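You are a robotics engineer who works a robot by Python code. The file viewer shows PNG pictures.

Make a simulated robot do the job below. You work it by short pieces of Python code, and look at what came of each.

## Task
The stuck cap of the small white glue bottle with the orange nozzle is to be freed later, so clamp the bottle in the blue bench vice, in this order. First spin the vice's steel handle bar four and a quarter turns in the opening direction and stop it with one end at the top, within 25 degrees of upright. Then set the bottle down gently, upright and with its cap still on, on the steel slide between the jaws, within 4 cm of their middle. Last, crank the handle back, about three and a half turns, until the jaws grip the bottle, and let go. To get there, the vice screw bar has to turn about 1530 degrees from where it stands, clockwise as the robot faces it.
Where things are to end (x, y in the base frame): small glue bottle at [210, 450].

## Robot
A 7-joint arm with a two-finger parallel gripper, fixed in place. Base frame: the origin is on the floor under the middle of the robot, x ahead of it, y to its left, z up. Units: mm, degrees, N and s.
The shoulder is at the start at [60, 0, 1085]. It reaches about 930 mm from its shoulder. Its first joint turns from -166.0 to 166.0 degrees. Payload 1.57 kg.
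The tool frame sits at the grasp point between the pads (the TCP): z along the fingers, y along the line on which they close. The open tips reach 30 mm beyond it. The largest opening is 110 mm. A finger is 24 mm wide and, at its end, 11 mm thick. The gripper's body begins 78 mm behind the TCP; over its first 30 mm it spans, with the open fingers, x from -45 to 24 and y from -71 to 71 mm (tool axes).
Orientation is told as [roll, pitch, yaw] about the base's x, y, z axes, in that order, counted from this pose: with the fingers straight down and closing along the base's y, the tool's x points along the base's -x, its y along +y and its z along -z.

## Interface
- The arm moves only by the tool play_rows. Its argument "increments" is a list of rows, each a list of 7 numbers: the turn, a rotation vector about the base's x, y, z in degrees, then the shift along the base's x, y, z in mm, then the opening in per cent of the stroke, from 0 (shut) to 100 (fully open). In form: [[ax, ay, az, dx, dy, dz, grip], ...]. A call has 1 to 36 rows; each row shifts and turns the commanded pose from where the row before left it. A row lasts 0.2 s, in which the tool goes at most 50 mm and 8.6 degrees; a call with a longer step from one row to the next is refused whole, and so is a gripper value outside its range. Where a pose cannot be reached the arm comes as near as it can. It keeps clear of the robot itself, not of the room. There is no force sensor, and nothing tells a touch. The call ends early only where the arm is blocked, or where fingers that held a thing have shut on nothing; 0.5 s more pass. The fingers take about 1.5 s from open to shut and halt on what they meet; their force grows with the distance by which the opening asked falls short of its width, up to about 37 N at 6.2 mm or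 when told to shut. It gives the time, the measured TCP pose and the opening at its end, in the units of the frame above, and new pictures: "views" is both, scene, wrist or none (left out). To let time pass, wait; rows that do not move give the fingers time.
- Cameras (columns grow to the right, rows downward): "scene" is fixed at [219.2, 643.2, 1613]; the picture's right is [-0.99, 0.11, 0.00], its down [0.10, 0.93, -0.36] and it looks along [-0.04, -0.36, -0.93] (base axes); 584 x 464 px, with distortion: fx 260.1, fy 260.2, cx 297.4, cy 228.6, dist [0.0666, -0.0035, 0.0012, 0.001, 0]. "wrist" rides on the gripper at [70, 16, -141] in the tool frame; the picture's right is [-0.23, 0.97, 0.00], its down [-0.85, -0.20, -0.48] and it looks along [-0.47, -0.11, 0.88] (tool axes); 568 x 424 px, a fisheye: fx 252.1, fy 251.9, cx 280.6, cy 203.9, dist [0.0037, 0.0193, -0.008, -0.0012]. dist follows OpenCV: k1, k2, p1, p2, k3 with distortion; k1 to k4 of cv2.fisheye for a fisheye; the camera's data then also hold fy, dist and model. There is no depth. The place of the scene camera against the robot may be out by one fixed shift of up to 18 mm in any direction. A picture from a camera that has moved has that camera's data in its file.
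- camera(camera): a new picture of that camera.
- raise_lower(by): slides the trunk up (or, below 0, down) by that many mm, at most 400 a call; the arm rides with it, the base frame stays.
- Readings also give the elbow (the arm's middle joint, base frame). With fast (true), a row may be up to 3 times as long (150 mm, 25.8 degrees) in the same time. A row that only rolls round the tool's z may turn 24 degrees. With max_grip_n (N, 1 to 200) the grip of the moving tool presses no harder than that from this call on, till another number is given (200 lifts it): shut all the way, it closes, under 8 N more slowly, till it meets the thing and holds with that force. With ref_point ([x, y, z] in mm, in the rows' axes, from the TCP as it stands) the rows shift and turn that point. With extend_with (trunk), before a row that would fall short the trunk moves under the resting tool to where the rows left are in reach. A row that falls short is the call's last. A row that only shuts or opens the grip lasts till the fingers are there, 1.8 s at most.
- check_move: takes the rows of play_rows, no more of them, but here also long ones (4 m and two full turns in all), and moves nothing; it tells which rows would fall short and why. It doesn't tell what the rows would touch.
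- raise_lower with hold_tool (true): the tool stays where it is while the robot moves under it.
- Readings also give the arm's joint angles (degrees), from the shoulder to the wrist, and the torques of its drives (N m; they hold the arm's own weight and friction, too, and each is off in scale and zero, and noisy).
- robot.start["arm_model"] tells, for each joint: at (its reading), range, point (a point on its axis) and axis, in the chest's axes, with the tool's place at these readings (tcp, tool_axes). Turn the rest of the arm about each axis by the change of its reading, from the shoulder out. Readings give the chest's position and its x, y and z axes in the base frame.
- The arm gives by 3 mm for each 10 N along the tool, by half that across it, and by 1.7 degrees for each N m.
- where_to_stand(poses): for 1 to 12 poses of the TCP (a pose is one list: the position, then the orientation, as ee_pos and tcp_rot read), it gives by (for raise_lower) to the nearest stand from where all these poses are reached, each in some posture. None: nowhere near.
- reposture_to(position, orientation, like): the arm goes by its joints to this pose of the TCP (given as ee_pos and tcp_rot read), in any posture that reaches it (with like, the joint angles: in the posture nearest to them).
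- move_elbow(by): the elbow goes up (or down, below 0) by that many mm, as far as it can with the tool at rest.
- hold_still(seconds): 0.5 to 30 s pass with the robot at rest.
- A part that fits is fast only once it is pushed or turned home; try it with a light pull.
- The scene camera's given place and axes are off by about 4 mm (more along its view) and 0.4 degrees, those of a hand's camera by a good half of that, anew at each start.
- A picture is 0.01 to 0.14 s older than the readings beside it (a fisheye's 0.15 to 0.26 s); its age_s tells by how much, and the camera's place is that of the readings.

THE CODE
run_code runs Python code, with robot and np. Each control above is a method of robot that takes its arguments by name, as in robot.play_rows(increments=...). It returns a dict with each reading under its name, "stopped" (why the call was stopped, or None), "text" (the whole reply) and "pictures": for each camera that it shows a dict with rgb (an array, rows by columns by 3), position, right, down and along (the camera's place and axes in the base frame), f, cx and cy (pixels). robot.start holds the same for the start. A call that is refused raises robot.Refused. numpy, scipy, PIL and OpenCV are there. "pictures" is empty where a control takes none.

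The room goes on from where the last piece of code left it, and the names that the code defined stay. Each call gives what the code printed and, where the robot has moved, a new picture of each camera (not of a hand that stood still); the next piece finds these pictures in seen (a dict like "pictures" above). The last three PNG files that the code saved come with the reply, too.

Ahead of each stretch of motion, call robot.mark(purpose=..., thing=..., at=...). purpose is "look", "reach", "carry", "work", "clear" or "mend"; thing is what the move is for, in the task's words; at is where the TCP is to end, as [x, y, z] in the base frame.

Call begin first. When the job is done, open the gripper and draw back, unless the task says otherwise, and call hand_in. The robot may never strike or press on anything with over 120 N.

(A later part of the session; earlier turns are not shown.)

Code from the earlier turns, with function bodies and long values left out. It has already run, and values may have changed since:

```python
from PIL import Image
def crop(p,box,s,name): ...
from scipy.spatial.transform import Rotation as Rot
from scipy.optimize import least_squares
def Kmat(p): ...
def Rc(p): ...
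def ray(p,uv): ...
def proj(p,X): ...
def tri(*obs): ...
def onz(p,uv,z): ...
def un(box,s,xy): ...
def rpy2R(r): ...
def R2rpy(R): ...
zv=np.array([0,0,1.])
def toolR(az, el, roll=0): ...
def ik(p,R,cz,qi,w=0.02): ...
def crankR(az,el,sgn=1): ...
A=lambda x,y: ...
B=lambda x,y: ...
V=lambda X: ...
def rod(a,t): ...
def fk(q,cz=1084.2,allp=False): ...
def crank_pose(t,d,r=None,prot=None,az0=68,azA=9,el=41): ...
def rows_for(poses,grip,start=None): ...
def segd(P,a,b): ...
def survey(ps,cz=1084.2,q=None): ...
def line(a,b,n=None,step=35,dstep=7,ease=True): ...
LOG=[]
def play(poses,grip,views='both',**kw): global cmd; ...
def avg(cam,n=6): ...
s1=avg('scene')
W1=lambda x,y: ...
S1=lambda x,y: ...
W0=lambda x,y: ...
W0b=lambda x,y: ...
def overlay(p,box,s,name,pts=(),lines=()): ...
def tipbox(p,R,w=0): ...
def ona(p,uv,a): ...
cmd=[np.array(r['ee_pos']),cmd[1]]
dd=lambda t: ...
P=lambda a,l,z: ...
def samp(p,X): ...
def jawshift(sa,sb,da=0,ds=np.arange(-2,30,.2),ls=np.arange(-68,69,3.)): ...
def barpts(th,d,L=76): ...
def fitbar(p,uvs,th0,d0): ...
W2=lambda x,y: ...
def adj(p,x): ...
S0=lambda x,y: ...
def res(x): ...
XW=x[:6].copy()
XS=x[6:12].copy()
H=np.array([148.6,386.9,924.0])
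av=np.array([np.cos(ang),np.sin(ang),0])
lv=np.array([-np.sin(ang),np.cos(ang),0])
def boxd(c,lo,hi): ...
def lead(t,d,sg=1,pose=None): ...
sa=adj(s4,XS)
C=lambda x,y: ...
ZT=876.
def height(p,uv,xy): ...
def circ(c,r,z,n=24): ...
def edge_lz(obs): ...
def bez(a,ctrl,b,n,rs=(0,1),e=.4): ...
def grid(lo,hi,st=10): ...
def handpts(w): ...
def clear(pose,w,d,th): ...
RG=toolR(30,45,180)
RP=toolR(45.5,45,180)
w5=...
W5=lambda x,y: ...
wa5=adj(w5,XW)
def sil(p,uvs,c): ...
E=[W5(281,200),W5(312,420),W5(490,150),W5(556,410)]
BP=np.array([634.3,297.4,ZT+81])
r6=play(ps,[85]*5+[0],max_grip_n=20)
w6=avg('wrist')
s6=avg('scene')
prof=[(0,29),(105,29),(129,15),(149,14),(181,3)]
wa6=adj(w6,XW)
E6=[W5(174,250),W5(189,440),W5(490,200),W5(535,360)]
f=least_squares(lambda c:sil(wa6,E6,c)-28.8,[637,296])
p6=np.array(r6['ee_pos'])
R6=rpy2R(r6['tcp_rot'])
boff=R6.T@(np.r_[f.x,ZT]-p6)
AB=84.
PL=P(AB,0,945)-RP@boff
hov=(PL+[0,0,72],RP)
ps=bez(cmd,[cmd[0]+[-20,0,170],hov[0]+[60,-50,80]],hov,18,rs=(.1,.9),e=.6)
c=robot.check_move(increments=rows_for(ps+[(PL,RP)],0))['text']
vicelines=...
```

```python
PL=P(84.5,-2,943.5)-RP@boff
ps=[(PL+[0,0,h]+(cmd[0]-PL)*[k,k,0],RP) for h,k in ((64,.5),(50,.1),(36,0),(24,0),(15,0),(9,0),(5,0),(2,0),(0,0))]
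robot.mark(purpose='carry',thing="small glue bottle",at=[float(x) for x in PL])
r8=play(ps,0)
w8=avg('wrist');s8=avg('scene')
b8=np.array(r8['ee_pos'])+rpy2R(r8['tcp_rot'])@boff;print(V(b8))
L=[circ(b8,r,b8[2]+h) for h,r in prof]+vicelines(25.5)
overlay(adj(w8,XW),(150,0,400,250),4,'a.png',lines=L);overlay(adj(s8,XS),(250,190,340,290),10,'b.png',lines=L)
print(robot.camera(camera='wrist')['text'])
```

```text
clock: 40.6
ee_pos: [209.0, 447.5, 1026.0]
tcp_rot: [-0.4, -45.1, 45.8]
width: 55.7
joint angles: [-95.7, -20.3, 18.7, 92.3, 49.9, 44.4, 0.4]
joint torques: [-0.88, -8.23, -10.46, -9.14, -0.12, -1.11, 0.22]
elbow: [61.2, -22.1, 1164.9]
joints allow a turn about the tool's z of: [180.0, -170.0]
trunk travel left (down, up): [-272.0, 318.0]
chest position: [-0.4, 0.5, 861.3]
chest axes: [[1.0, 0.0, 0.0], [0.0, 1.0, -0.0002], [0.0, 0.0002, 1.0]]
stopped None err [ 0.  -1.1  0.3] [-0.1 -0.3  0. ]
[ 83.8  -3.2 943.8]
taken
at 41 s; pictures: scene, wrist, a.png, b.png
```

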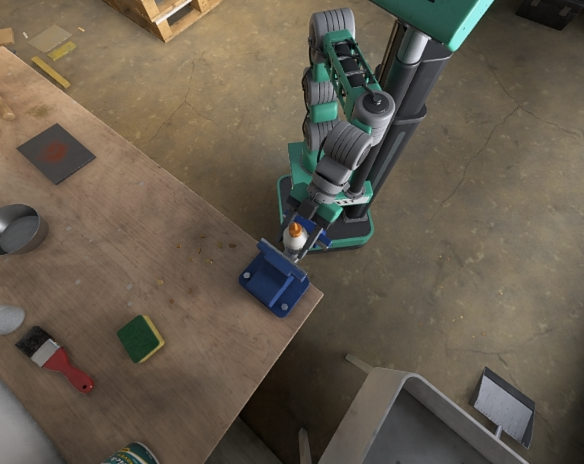

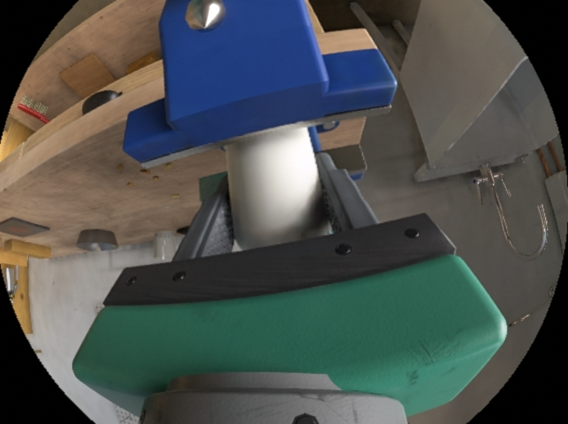

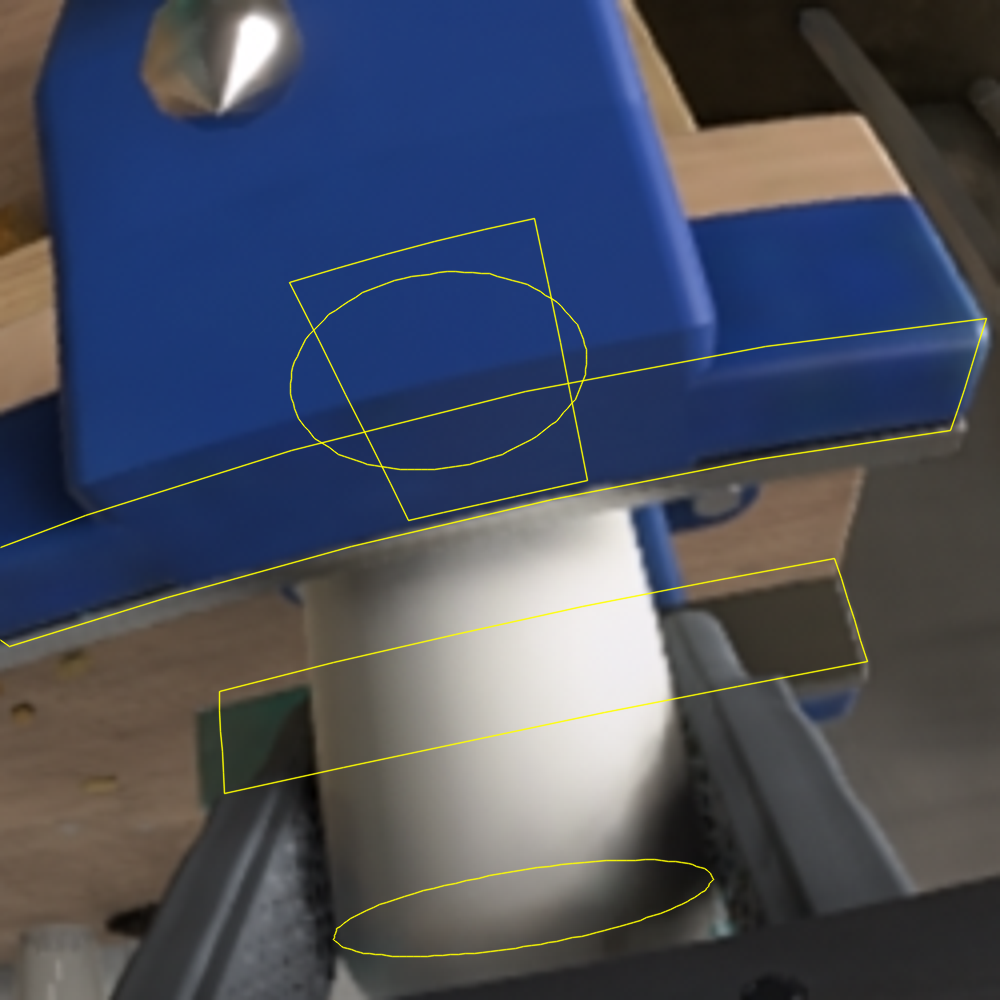

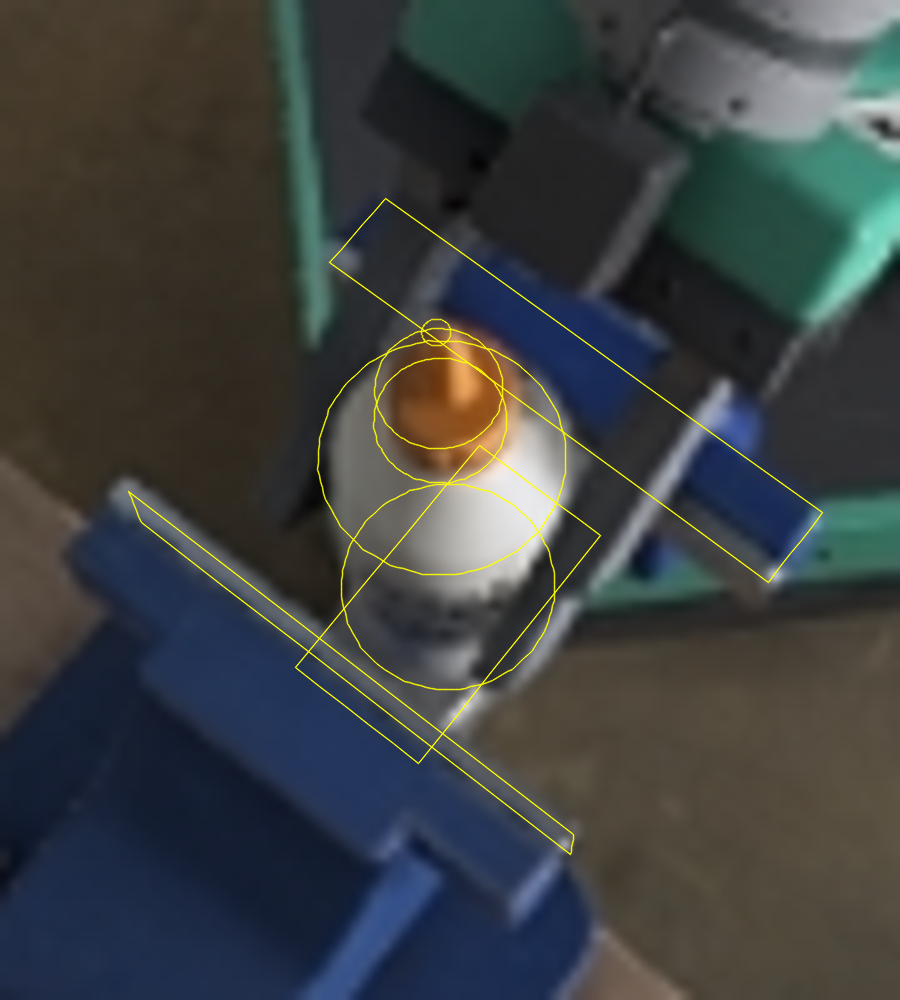

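```python
robot.mark(purpose='carry',thing="small glue bottle",at=[float(x) for x in PL-[0,0,3]])
for i in range(3):
    r9=play([(cmd[0]+[0,0,-2.5]+0.3*lv,RP)],0,views='none')
    if r9['joint torques'][5]>-0.72: break
```

```text
clock: 41.2
ee_pos: [208.6, 446.7, 1022.4]
tcp_rot: [-0.4, -45.1, 45.8]
width: 55.7
joint angles: [-95.6, -20.6, 18.9, 92.8, 49.6, 44.2, 0.8]
joint torques: [0.38, -7.84, -10.54, -9.45, -0.11, -1.12, 0.31]
elbow: [61.4, -26.3, 1165.2]
joints allow a turn about the tool's z of: [180.0, -170.0]
trunk travel left (down, up): [-272.0, 318.0]
chest position: [-0.4, 0.5, 861.3]
chest axes: [[1.0, 0.0, 0.0], [0.0, 1.0, -0.0001], [0.0, 0.0001, 1.0]]
stopped None err [-0.2 -2.2 -0.8] [-0.1 -0.3  0. ]
clock: 41.8
ee_pos: [208.5, 448.7, 1020.3]
tcp_rot: [-0.5, -45.1, 46.0]
width: 55.7
joint angles: [-95.5, -20.5, 19.1, 92.8, 49.2, 44.0, 1.1]
joint torques: [0.23, -7.78, -11.13, -9.99, -0.15, -1.04, 0.24]
elbow: [64.5, -20.3, 1163.5]
joints allow a turn about the tool's z of: [180.0, -170.0]
trunk travel left (down, up): [-272.0, 318.0]
chest position: [-0.4, 0.7, 861.3]
chest axes: [[1.0, 0.0, 0.0], [0.0, 1.0, -0.0003], [0.0, 0.0003, 1.0]]
stopped None err [-0.1 -0.4 -0.4] [-0.2 -0.3  0.1]
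clock: 42.2
ee_pos: [206.9, 449.7, 1020.1]
tcp_rot: [-0.2, -45.2, 45.7]
width: 55.7
joint angles: [-95.6, -20.9, 19.3, 93.2, 49.1, 43.7, 1.5]
joint torques: [-0.62, -6.21, -8.72, -7.45, -0.17, -0.3, 0.24]
elbow: [60.1, -23.0, 1166.0]
joints allow a turn about the tool's z of: [200.0, -170.0]
trunk travel left (down, up): [-272.0, 318.0]
chest position: [-0.4, 0.4, 861.4]
chest axes: [[1.0, 0.0, 0.0], [0.0, 1.0, 0.0001], [0.0, -0.0001, 1.0]]
stopped None err [-1.5  0.4  1.9] [ 0.  -0.2  0.1]
at 42 s; pictures: scene, wrist
```

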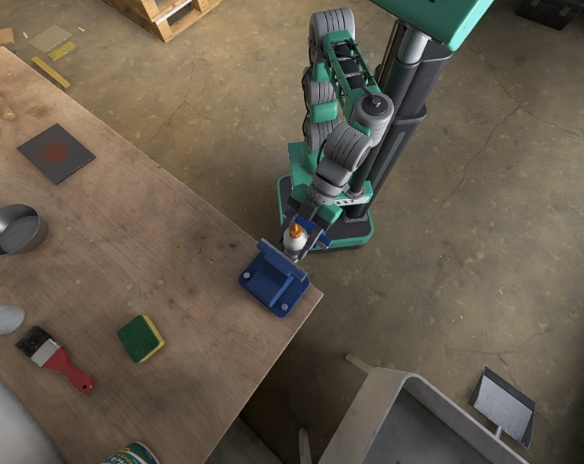

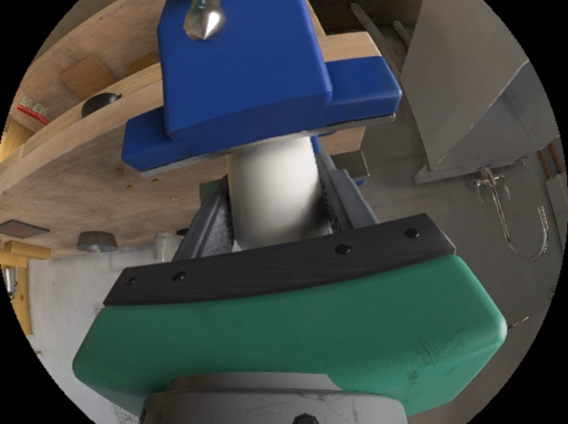

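```python
D0=25.5
back=(cmd[0]-85*RP[:,2],RP)
st=crank_pose(138,D0)
ps1=[(cmd[0]+[0,0,.0],RP)]+[(cmd[0]-k*RP[:,2],RP) for k in (12,34,60,85)]
ps2=bez(back,[back[0]-45*RP[:,2]-5*lv,st[0]+[0,0,135]-12*av-20*lv],st,12,rs=(.1,.85),e=.2)
ps=ps1+ps2;gr=[74]*6+[0]*11
wd=[81]*8+[70,57,44,31,18,5,0,0,0]
for pp,w in zip(ps,wd):
    X=pp[0]+handpts(w)@pp[1].T;bb=P(84,-2,938);hh=X[:,2]-938
    db=(np.linalg.norm(X[:,:2]-bb[:2],axis=1)-np.interp(hh,[0,105,129,150,151,182,190],[29,29,15,15,6,3,-40])).min()
    print(V(pp[0]),w,clear(pp,w,D0,90),round(db))
print(robot.check_move(increments=rows_for(ps+[crank_pose(t,D0-(114-t)/60) for t in range(120,-270,-30)],0))['text'])
```

```text
[  86.4    1.1 1018.2] 81 [ 11.2 114.8  53.3 107. ] 8
[  77.9    1.1 1026.7] 81 [ 22.3 125.   65.3 110.9] 8
[  62.3    1.1 1042.2] 81 [ 26.3 144.4  76.5 111.7] 8
[  43.9    1.1 1060.6] 81 [ 29.4 168.1  82.8 113.6] 12
[  26.3    1.1 1078.3] 81 [ 45.6 191.5  83.7 120.8] 31
[  16.3   -1.9 1086.7] 81 [ 54.  203.4  82.3 125.2] 40
[   4.7   -8.3 1092.8] 81 [ 58.9 213.2  78.9 128.8] 45
[  -7.9  -17.5 1094.5] 81 [ 60.9 219.1  74.  129.6] 51
[ -19.9  -27.8 1090. ] 70 [ 58.8 220.7  64.  124.8] 58
[ -29.3  -36.7 1079.1] 57 [ 52.4 217.2  51.6 114.6] 67
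[ -35.6  -42.9 1064.2] 44 [ 44.3 210.1  38.8 100.6] 69
[ -39.3  -46.4 1047.7] 31 [ 35.6 201.4  25.7  85. ] 65
[ -41.2  -48.  1030.8] 18 [ 24.6 191.6  17.3  69.1] 68
[ -41.9  -48.2 1014.3] 5 [ 15.9 181.7  19.7  53.7] 70
[-41.7 -47.4 998.6] 0 [ 14.5 171.7  20.3  39.4] 71
[-41.  -45.9 983.9] 0 [ 13.7 162.4  18.9  25.9] 70
[-39.9 -44.2 970.7] 0 [  8.9 154.4  17.2  13.4] 68
would fall short: row 6, 7, 8, 9 (row 6: the arm would meet the robot's body; short by 14.0 mm and 0.0 degrees; another posture of the arm reaches the last pose; with extend_with the robot looks for a place from which the rows are in reach)
at 42 s; pictures: scene, wrist
```

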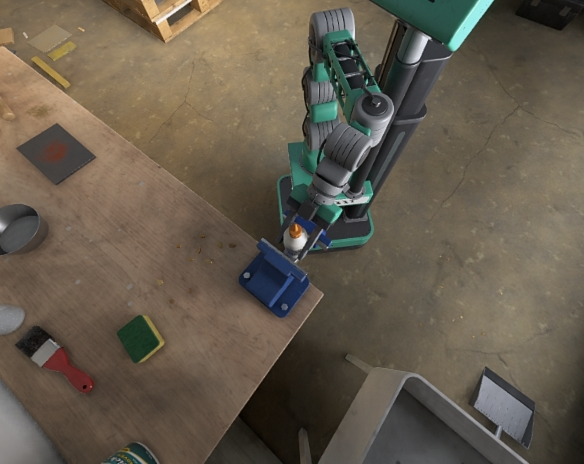

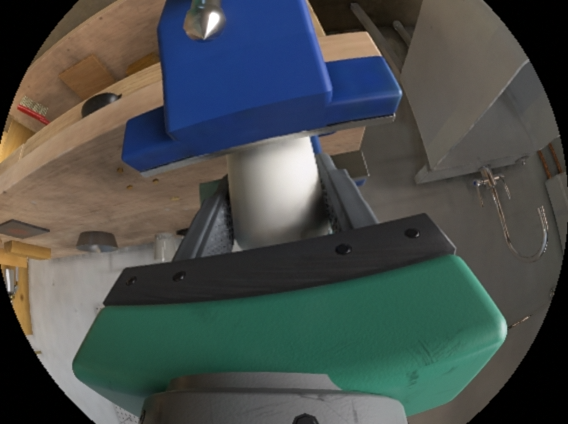

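```python
ps1=[(cmd[0].copy(),RP)]
for k,az in ((12,47),(34,50.5),(60,54.5),(85,58)):
    R=toolR(az,45,180);ps1.append((cmd[0]-k*R[:,2],R))
back=ps1[-1]
ps2=bez(back,[back[0]-40*back[1][:,2]-5*lv,st[0]+[0,0,130]-12*av-20*lv],st,11,rs=(0,.85),e=.2)
ps=ps1+ps2;gr=[76]*5+[0]*11
wd=[83]*7+[70,57,44,31,18,5,0,0,0];mn=[]
for pp,w in zip(ps,wd):
    X=pp[0]+handpts(w)@pp[1].T;bb=P(84,-2,938);hh=X[:,2]-938
    db=(np.linalg.norm(X[:,:2]-bb[:2],axis=1)-np.interp(hh,[0,105,129,150,151,182,190],[29,29,15,15,6,3,-40])).min()
    mn.append(min(db,*clear(pp,w,D0,90)));print(V(pp[0]),w,clear(pp,w,D0,90),round(db))
c=robot.check_move(increments=rows_for(ps+[crank_pose(t,D0-(114-t)/60) for t in range(120,-270,-30)],0))['text'];print(c)
if c.startswith('every') and min(mn)>6:
    robot.mark(purpose='clear',thing="small glue bottle",at=[float(x) for x in back[0]])
    r10=play(ps[:5],gr[:5])
    w10=avg('wrist');s10=avg('scene')
    L=[circ(bb,r,bb[2]+h) for h,r in prof]+vicelines(25.5)
    overlay(adj(w10,XW),(150,0,400,250),4,'a.png',lines=L);crop(s10,(250,190,340,290),10,'b.png')
```

```text
[  86.4    1.1 1018.2] 83 [ 11.2 114.8  53.3 107. ] 9
[  77.9    0.9 1026.7] 83 [ 21.1 124.7  65.4 110.8] 9
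[  62.4   -1.  1042.2] 83 [ 23.1 143.   76.4 109.6] 10
[  44.5   -5.5 1060.6] 83 [ 28.  165.   76.6 110. ] 13
[  27.7  -11.9 1078.3] 83 [ 45.6 186.5  74.9 116.7] 32
[  17.5  -16.7 1086.5] 83 [ 51.7 196.7  75.1 123.6] 40
[   4.8  -23.9 1091.5] 83 [ 54.4 205.5  73.1 128.3] 46
[  -9.3  -32.5 1090.9] 70 [ 54.2 211.9  66.3 127.2] 53
[ -22.2  -40.5 1082.6] 57 [ 52.2 212.8  56.1 118.8] 64
[ -31.5  -45.9 1068.4] 44 [ 44.7 208.5  43.5 105.4] 71
[ -37.2  -48.7 1051.5] 31 [ 36.8 201.4  29.7  89.2] 67
[ -40.2  -49.6 1033.9] 18 [ 26.5 192.6  19.6  72.4] 68
[ -41.5  -49.2 1016.5] 5 [ 16.7 182.8  20.4  56. ] 71
[-41.6 -47.9 999.9] 0 [ 14.5 172.6  20.9  40.9] 71
[-41.  -46.2 984.6] 0 [ 13.8 162.8  19.1  26.5] 70
[-39.9 -44.2 970.7] 0 [  8.9 154.4  17.2  13.4] 68
every row is in reach
clock: 44.3
ee_pos: [176.3, 398.0, 1077.7]
tcp_rot: [-0.2, -45.1, 58.2]
width: 83.1
joint angles: [-97.2, -30.8, 14.6, 96.7, 46.6, 51.9, -9.9]
joint torques: [0.09, -3.45, -7.99, -8.16, -0.28, -0.63, 0.24]
elbow: [73.3, -89.1, 1154.8]
joints allow a turn about the tool's z of: [220.0, -160.0]
trunk travel left (down, up): [-272.0, 318.0]
chest position: [-0.5, 0.7, 861.3]
chest axes: [[1.0, 0.0, 0.0001], [0.0, 1.0, -0.0003], [-0.0001, 0.0003, 1.0]]
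stopped None err [-0.2 -0.3 -0.6] [ 0.  -0.2  0.1]
at 44 s; pictures: scene, wrist, a.png, b.png
```

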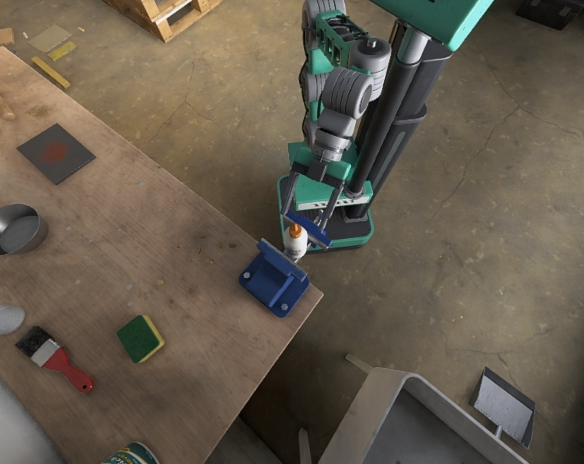

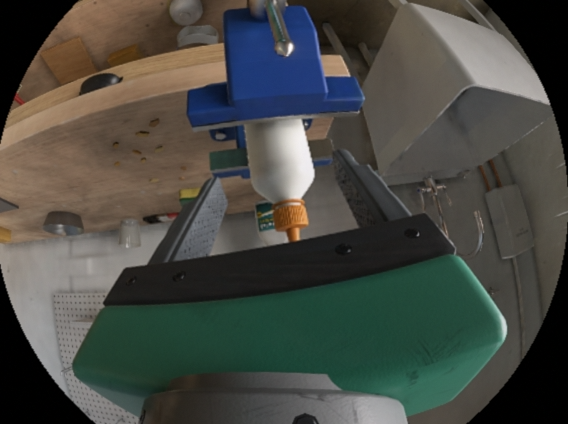

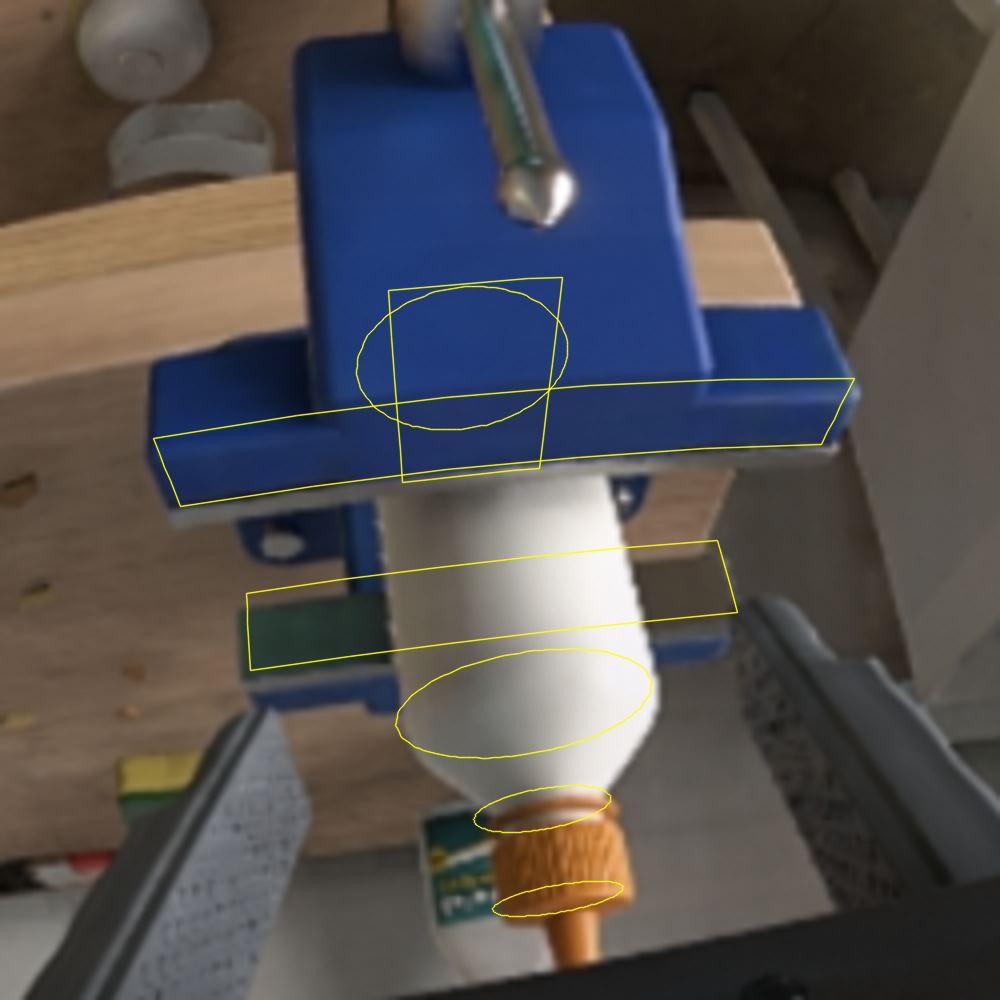

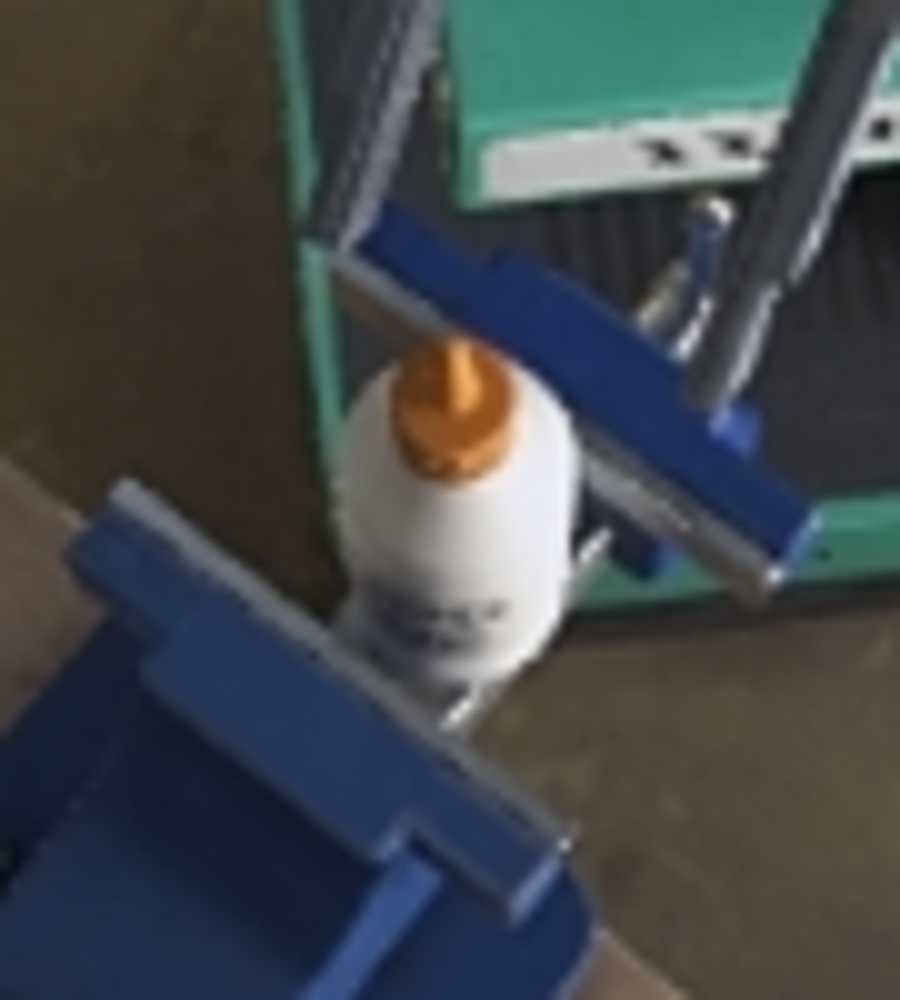

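```python
robot.mark(purpose='reach',thing="vice's steel handle bar",at=[float(x) for x in st[0]])
r11=play(ps2,0,max_grip_n=200)
dc=lambda t:min(D0,D0-(114-t)/60)
ts=np.r_[127,116,102,np.linspace(83,-594,32),-606]
ps=[crank_pose(t,dc(t)) for t in ts]
c=robot.check_move(increments=rows_for(ps,0))['text'];print(c)
if c.startswith('every') and r11['stopped'] is None and r11['width']<2:
    robot.mark(purpose='work',thing="vice's steel handle bar",at=[float(x) for x in ps[-1][0]])
    r12=play(ps,0)
    w12=avg('wrist');s12=avg('scene');LS=np.r_[np.arange(-68,-45,3.),np.arange(10,69,3.)];print(jawshift(s1,s12,ls=LS))
    overlay(adj(w12,XW),(150,0,400,250),4,'a.png',pts=barpts(90,13.5));crop(s12,(250,190,340,290),10,'b.png')
```

```text
clock: 47.0
ee_pos: [149.0, 328.3, 971.1]
tcp_rot: [37.9, -40.4, 11.8]
width: 0.3
joint angles: [-112.9, -61.8, 26.1, 126.1, 50.5, 36.6, 36.3]
joint torques: [0.35, 2.61, -5.56, -8.58, 0.03, -0.71, 0.21]
elbow: [137.6, -183.2, 1085.3]
joints allow a turn about the tool's z of: [140.0, -210.0]
trunk travel left (down, up): [-272.0, 318.0]
chest position: [-0.4, 0.4, 861.3]
chest axes: [[1.0, 0.0, 0.0], [0.0, 1.0, 0.0], [0.0, 0.0, 1.0]]
stopped None err [-3.1  0.9  0.4] [ 0.  -0.  -0.3]
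every row is in reach
clock: 54.7
ee_pos: [147.1, 347.6, 984.3]
tcp_rot: [37.5, -40.4, 15.4]
width: 0.3
joint angles: [-104.4, -57.1, 23.1, 124.3, 39.1, 36.9, 35.7]
joint torques: [-0.23, 0.61, -6.21, -9.11, -0.39, -1.06, 0.33]
elbow: [107.6, -180.4, 1095.7]
joints allow a turn about the tool's z of: [140.0, -210.0]
trunk travel left (down, up): [-272.0, 318.0]
chest position: [-0.4, 0.4, 861.5]
chest axes: [[1.0, -0.0004, 0.0], [0.0004, 1.0, 0.0], [0.0, 0.0, 1.0]]
stopped None err [-1.3 -0.9  0.2] [-0.2 -0.1  0. ]
(np.float64(13.999999999999996), np.float64(0.6326135620473435))
at 55 s; pictures: scene, wrist, a.png, b.png
```

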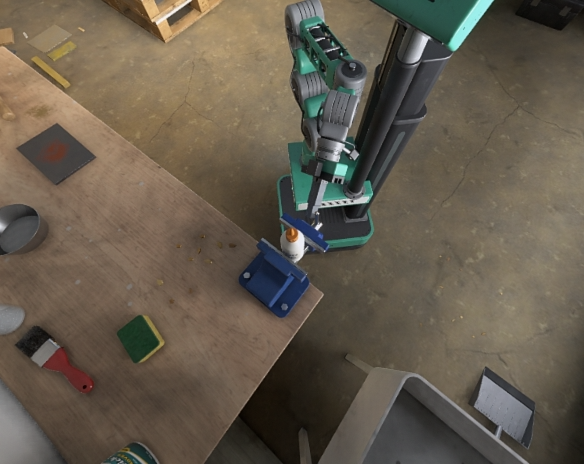

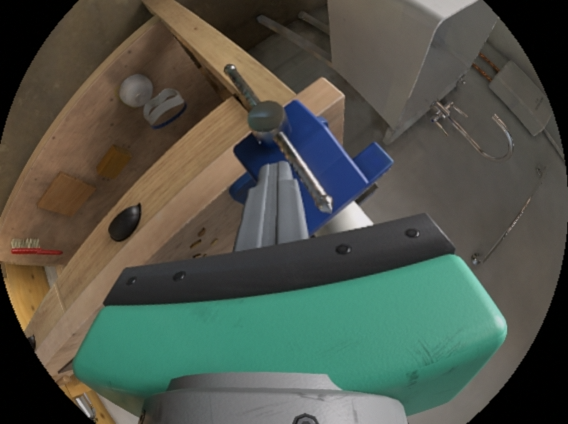

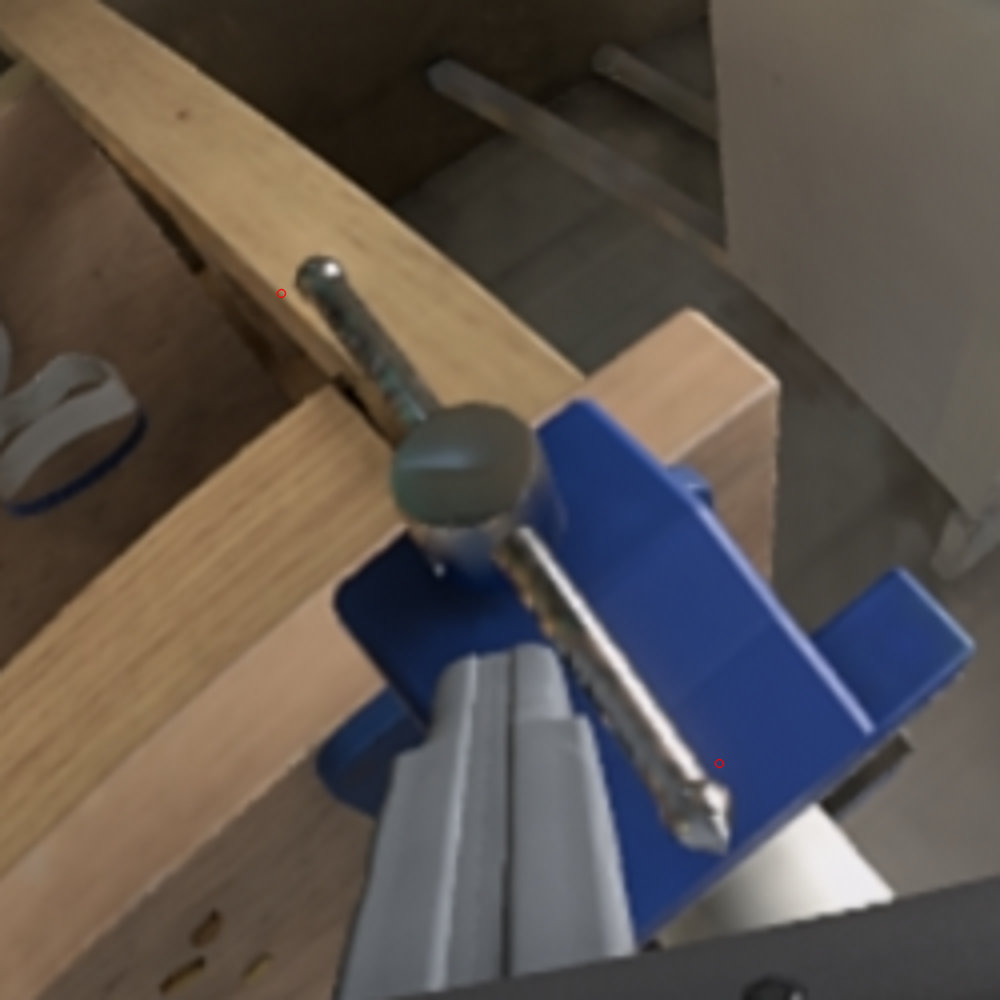

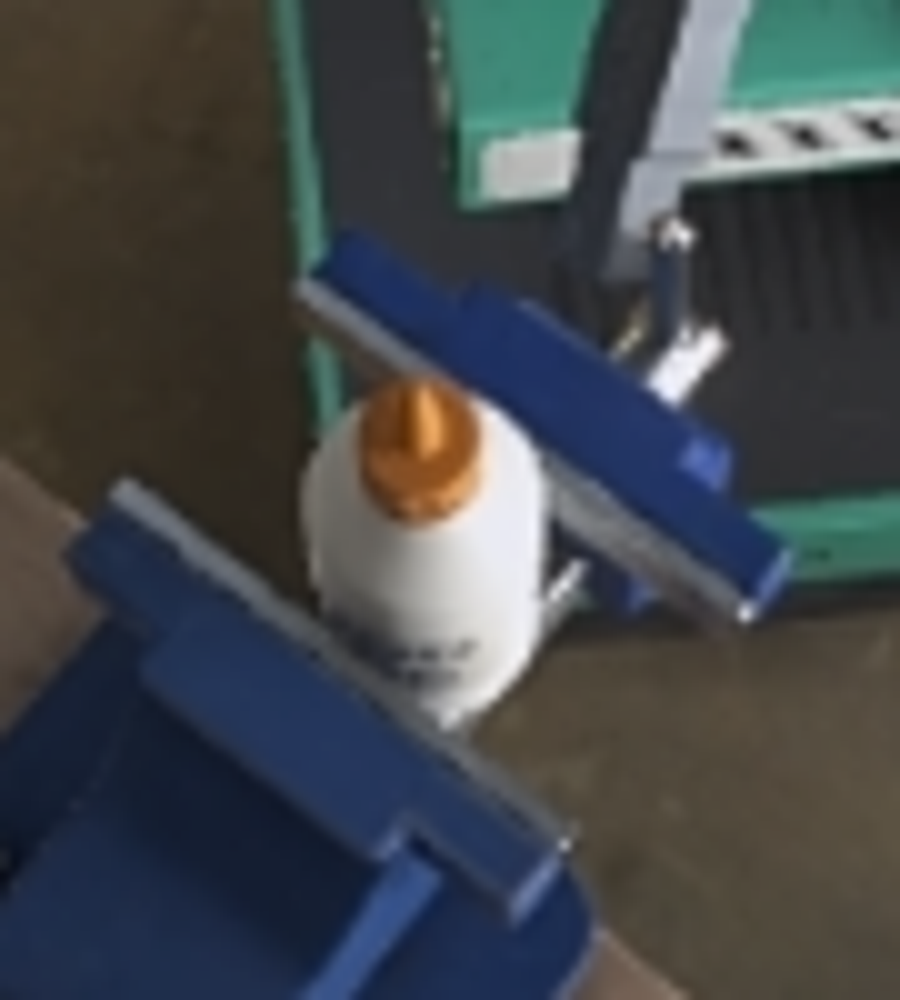

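```python
ts=np.r_[-618,np.linspace(-636,-1018,20),-1030]
ps=[crank_pose(t,dc(t)) for t in ts]
c=robot.check_move(increments=rows_for(ps,0))['text'];print(c)
def terr(r,t):
    e=np.array(r['ee_pos'])-cmd[0];tr=np.radians(t)
    return np.array([e@(-np.sin(tr)*lv+np.cos(tr)*zv),e@(np.cos(tr)*lv+np.sin(tr)*zv),e@av])
def capuv(s):
    im=s['rgb'][215:260,275:310].astype(float);w=np.clip(im[...,0]-im[...,2]-50,0,40);yy,xx=np.mgrid[215:260,275:310]
    return V(onz(adj(s,XS),((w*xx).sum()/w.sum(),(w*yy).sum()/w.sum()),1080))
if c.startswith('every'):
    robot.mark(purpose='work',thing="vice's steel handle bar",at=[float(x) for x in ps[-1][0]])
    r13=play(ps,0);print(terr(r13,ts[-1]))
    w13=avg('wrist');s13=avg('scene');print(jawshift(s1,s13,ls=LS),capuv(s10),capuv(s12),capuv(s13))
    overlay(adj(w13,XW),(130,0,380,250),4,'a.png',pts=barpts(26,6.4));crop(s13,(250,190,340,290),10,'b.png')
```

```text
every row is in reach
clock: 59.7
ee_pos: [116.7, 390.5, 977.4]
tcp_rot: [38.2, -40.4, 24.5]
width: 0.3
joint angles: [-96.0, -52.6, 24.3, 122.3, 20.1, 33.1, 37.7]
joint torques: [-0.76, 0.26, -6.12, -7.92, -0.27, -0.55, 0.27]
elbow: [78.0, -165.5, 1108.1]
joints allow a turn about the tool's z of: [130.0, -210.0]
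trunk travel left (down, up): [-268.0, 322.0]
chest position: [-0.6, 0.3, 861.3]
chest axes: [[1.0, 0.0004, 0.0002], [-0.0004, 1.0, 0.0001], [-0.0002, -0.0001, 1.0]]
stopped None err [ 0.8 -2.1  0.7] [0.3 0.1 0.1]
[ 2.  -0.8 -1. ]
(np.float64(6.799999999999997), np.float64(0.7810303462568456)) [  81.3    1.3 1080. ] [  93.2    1.  1080. ] [  96.9    1.1 1080. ]
at 60 s; pictures: scene, wrist, a.png, b.png
```

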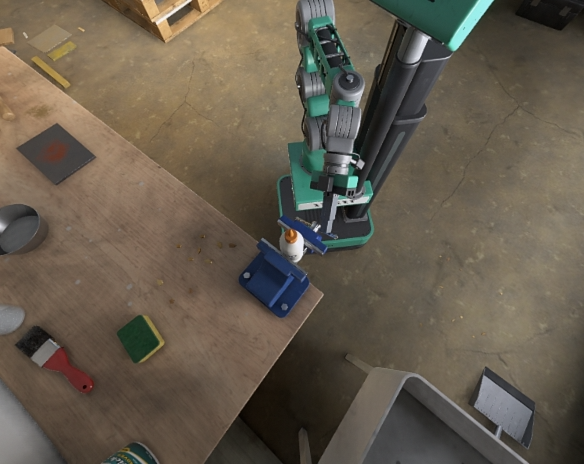

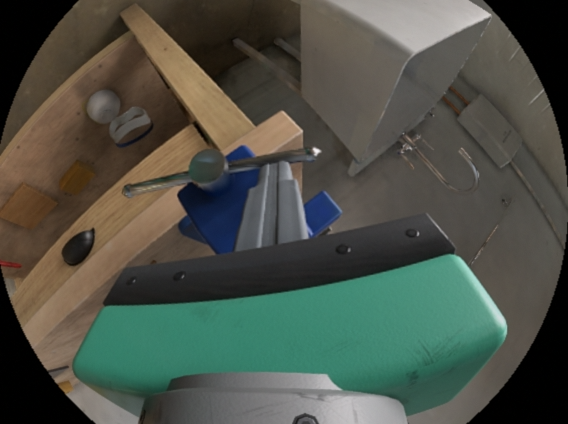

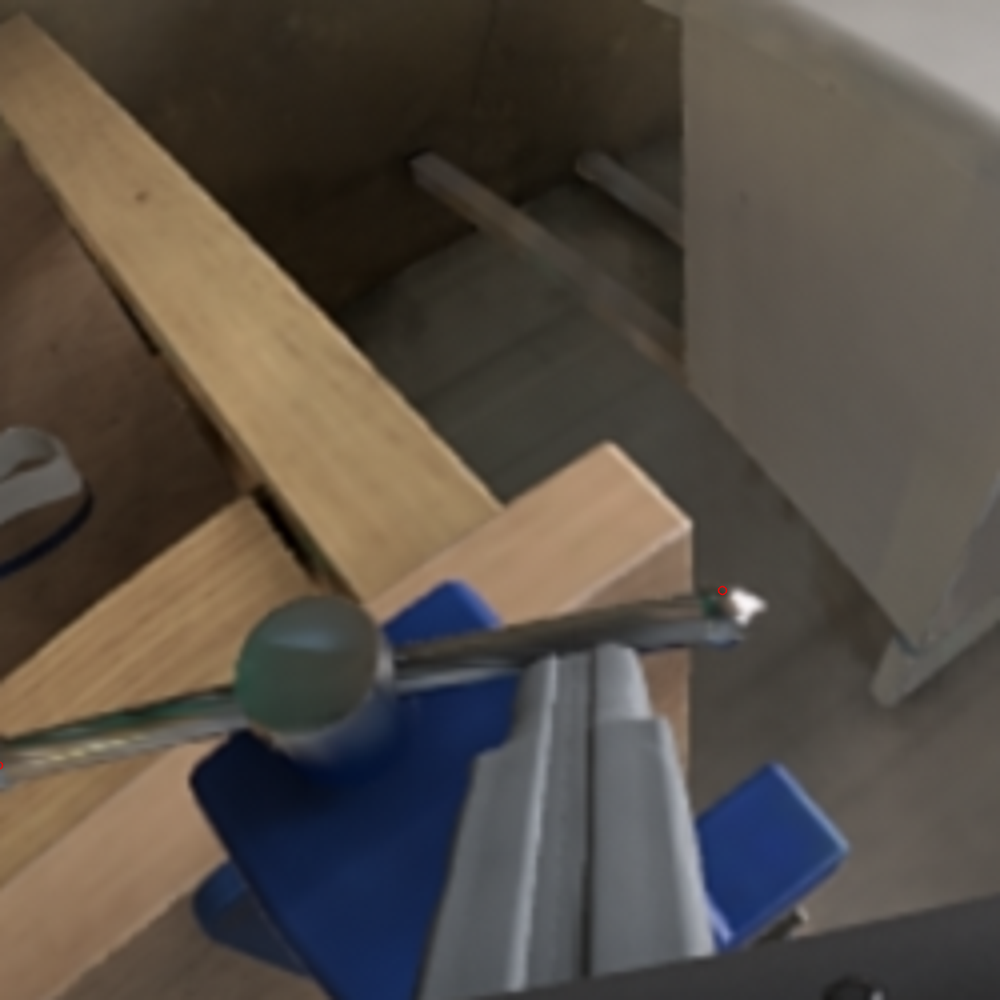

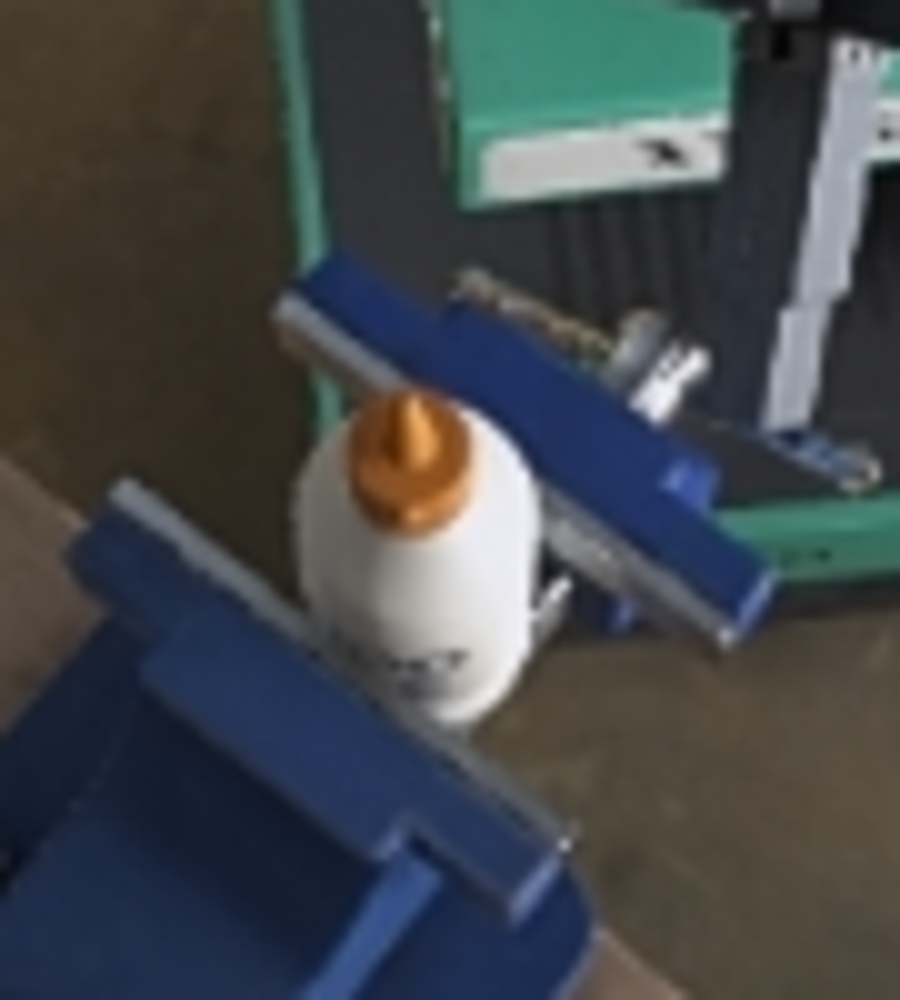

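```python
tcur=-1030.
robot.mark(purpose='work',thing="vice's steel handle bar",at=[float(x) for x in crank_pose(-1160,dc(-1160))[0]])
def step(dt):
    global tcur,cmd
    tcur-=dt;pp=crank_pose(tcur,dc(tcur),prot=9.5)
    r=robot.play_rows(increments=rows_for([pp],0),views='wrist');cmd=list(pp);LOG.append(r)
    e=terr(r,tcur);print(tcur,round((114-tcur)/360,2),e,np.degrees(Rot.from_matrix(rpy2R(r['tcp_rot'])@cmd[1].T).as_rotvec()),r['joint torques'],r['stopped']);return r,e
for i in range(12):
    r,e=step(15)
    if r['stopped'] or np.linalg.norm(e)>5.5 or abs(r['joint torques'][4])>2 or abs(r['joint torques'][5]+.7)>1.5: break
w14=avg('wrist');s14=avg('scene');print(jawshift(s1,s14,ls=LS),capuv(s14))
overlay(adj(w14,XW),(150,50,400,300),4,'a.png',pts=barpts(tcur-22,dc(tcur)));crop(s14,(250,190,340,290),10,'b.png')
```

```text
-1045.0 3.22 [ 1.3  0.2 -1. ] [0.2 0.2 0.1] [-0.11, -0.64, -6.7, -8.58, -0.11, -0.8, 0.21] None
-1060.0 3.26 [ 0.3 -1.7 -2.2] [ 0.2 -0.1 -0.1] [-0.13, 0.2, -7.06, -9.4, -0.16, -0.64, 0.31] None
-1075.0 3.3 [ 1.5 -0.  -0.5] [ 0.2 -0.1  0.1] [0.26, 0.04, -7.26, -9.57, -0.04, -0.7, 0.27] None
-1090.0 3.34 [ 0.5 -1.4 -1.4] [ 0.1  0.  -0.1] [0.01, 0.33, -7.22, -9.27, -0.05, -0.67, 0.25] None
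-1105.0 3.39 [ 2.4 -2.4 -1.4] [ 0.5 -0.2  0. ] [-0.62, 1.37, -5.94, -7.54, -0.05, 0.12, 0.26] None
-1120.0 3.43 [ 1.7 -1.8 -2.1] [ 0.4 -0.1  0.2] [0.26, 2.17, -5.36, -6.7, 0.52, 0.17, 0.23] None
-1135.0 3.47 [ 8.2 -5.9 -1.5] [ 1.1 -0.1  0.6] [3.34, 5.41, -0.69, 0.84, 2.96, 2.9, 0.36] None
(np.float64(5.399999999999999), np.float64(0.8176998547834032)) [  96.9    1.  1080. ]
at 64 s; pictures: scene, wrist, a.png, b.png
```

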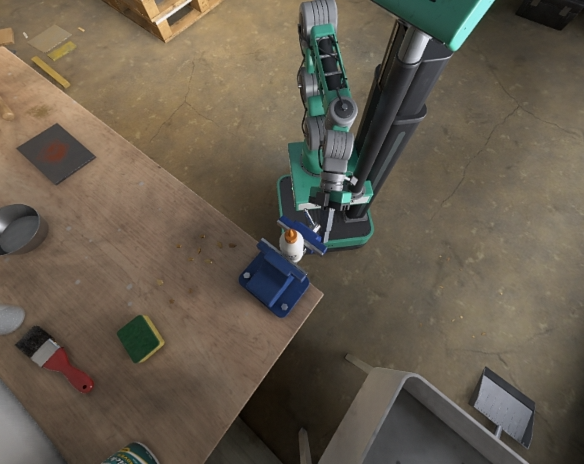

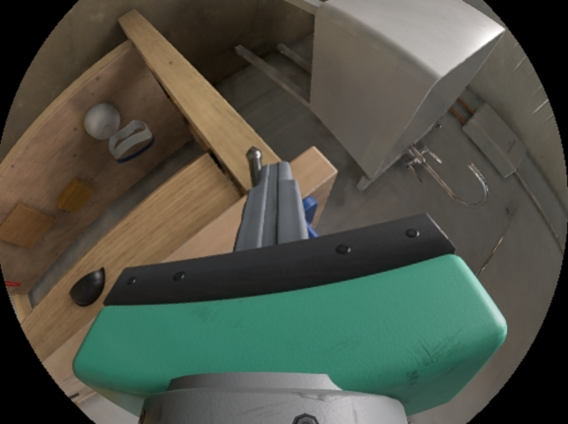

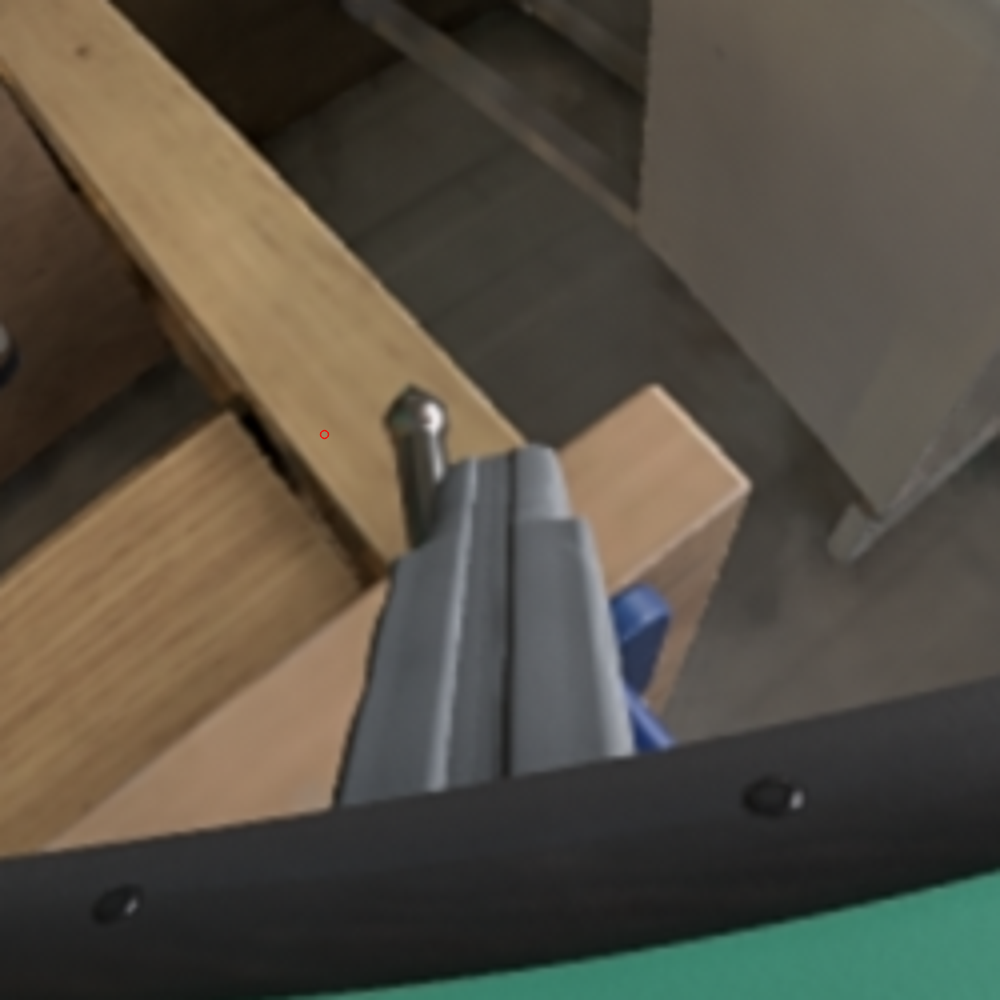

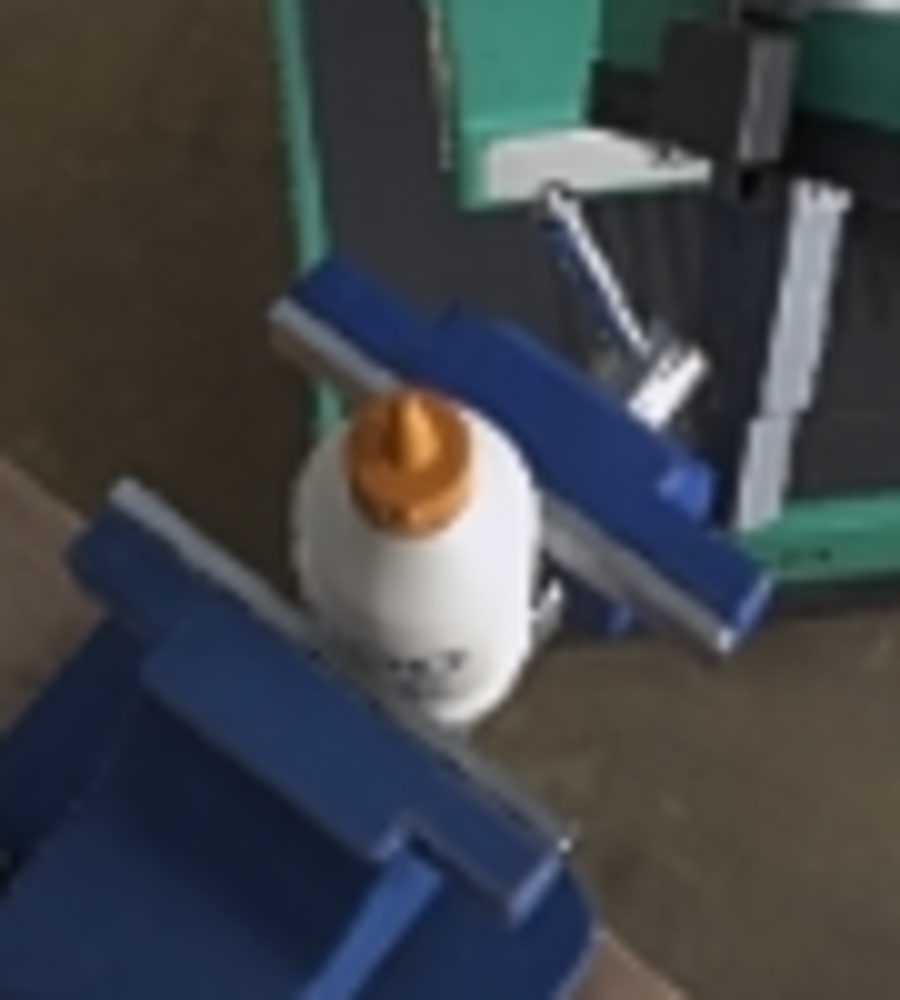

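```python
def jac(q,cz,pt_tool):
    f=lambda q:(lambda p,R:p+R@pt_tool)(*fk(q,cz));q=np.array(q,float)
    return np.array([(f(q+np.eye(7)[i]*.01)-f(q))/np.radians(.01)/1000 for i in range(7)])
base=np.array([0,0.2,-7.2,-9.3,-0.05,-0.7,0.25])
for rr,t in zip(LOG[-4:],(-1090,-1105,-1120,-1135)):
    pose=(np.array(rr['ee_pos']),rpy2R(rr['tcp_rot']));Ld=lead(t,dc(t),-1,pose)
    J=jac(rr['joint angles'],861.3,Ld[2]);wt=np.array([1,1,1,1,3,3,3.])
    F=np.linalg.lstsq(J*wt[:,None],(np.array(rr['joint torques'])-base)*wt,rcond=None)[0];X=pose[0]+pose[1]@Ld[2]
    print(t,'bar',(t-Ld[0])%360,Ld[1:],'F(a,l,z)',np.array([F@av,F@lv,F[2]]),'M',round(np.cross(X-H,F)@av/1000,2),clear(pose,0,dc(t),t-Ld[0]))
ims=[np.array(Image.fromarray(rr['pictures']['wrist']['rgb']).crop((200,110,340,260)).resize((420,450),Image.BICUBIC)) for rr in LOG[-6:]]
Image.fromarray(np.vstack([np.hstack(ims[:3]),np.hstack(ims[3:])])).save('a.png')
X=ona(adj(w14,XW),un((150,50),4,(416,420)),-5);v=V(X);print(np.degrees(np.arctan2(v[2]-H[2],v[1]))%360)
```

```text
-1090 bar 326.0 (np.float64(57.0), array([ 14.6, -14.9,  30.6])) F(a,l,z) [-0.  -0.  -0.1] M -0.0 [  7.3 114.7  -0.8   4.3]
-1105 bar 315.5 (np.float64(60.0), array([ 14.1, -14.9,  29.9])) F(a,l,z) [-1.6 -0.9 -2.4] M -0.14 [  4.9 111.7  -1.1   2.1]
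-1120 bar 303.0 (np.float64(64.0), array([ 12.3, -15.7,  29.4])) F(a,l,z) [ 1.  -1.6 -4.1] M -0.23 [ 11.8 110.3  -0.8   0.1]
-1135 bar 288.0 (np.float64(22.0), array([-16.5, -17.9,  -0.3])) F(a,l,z) [  0.6 -12.1 -13.6] M -0.35 [ 11.  109.5  -0.7   0.3]
296.28017566336445
at 64 s; pictures: a.png
```

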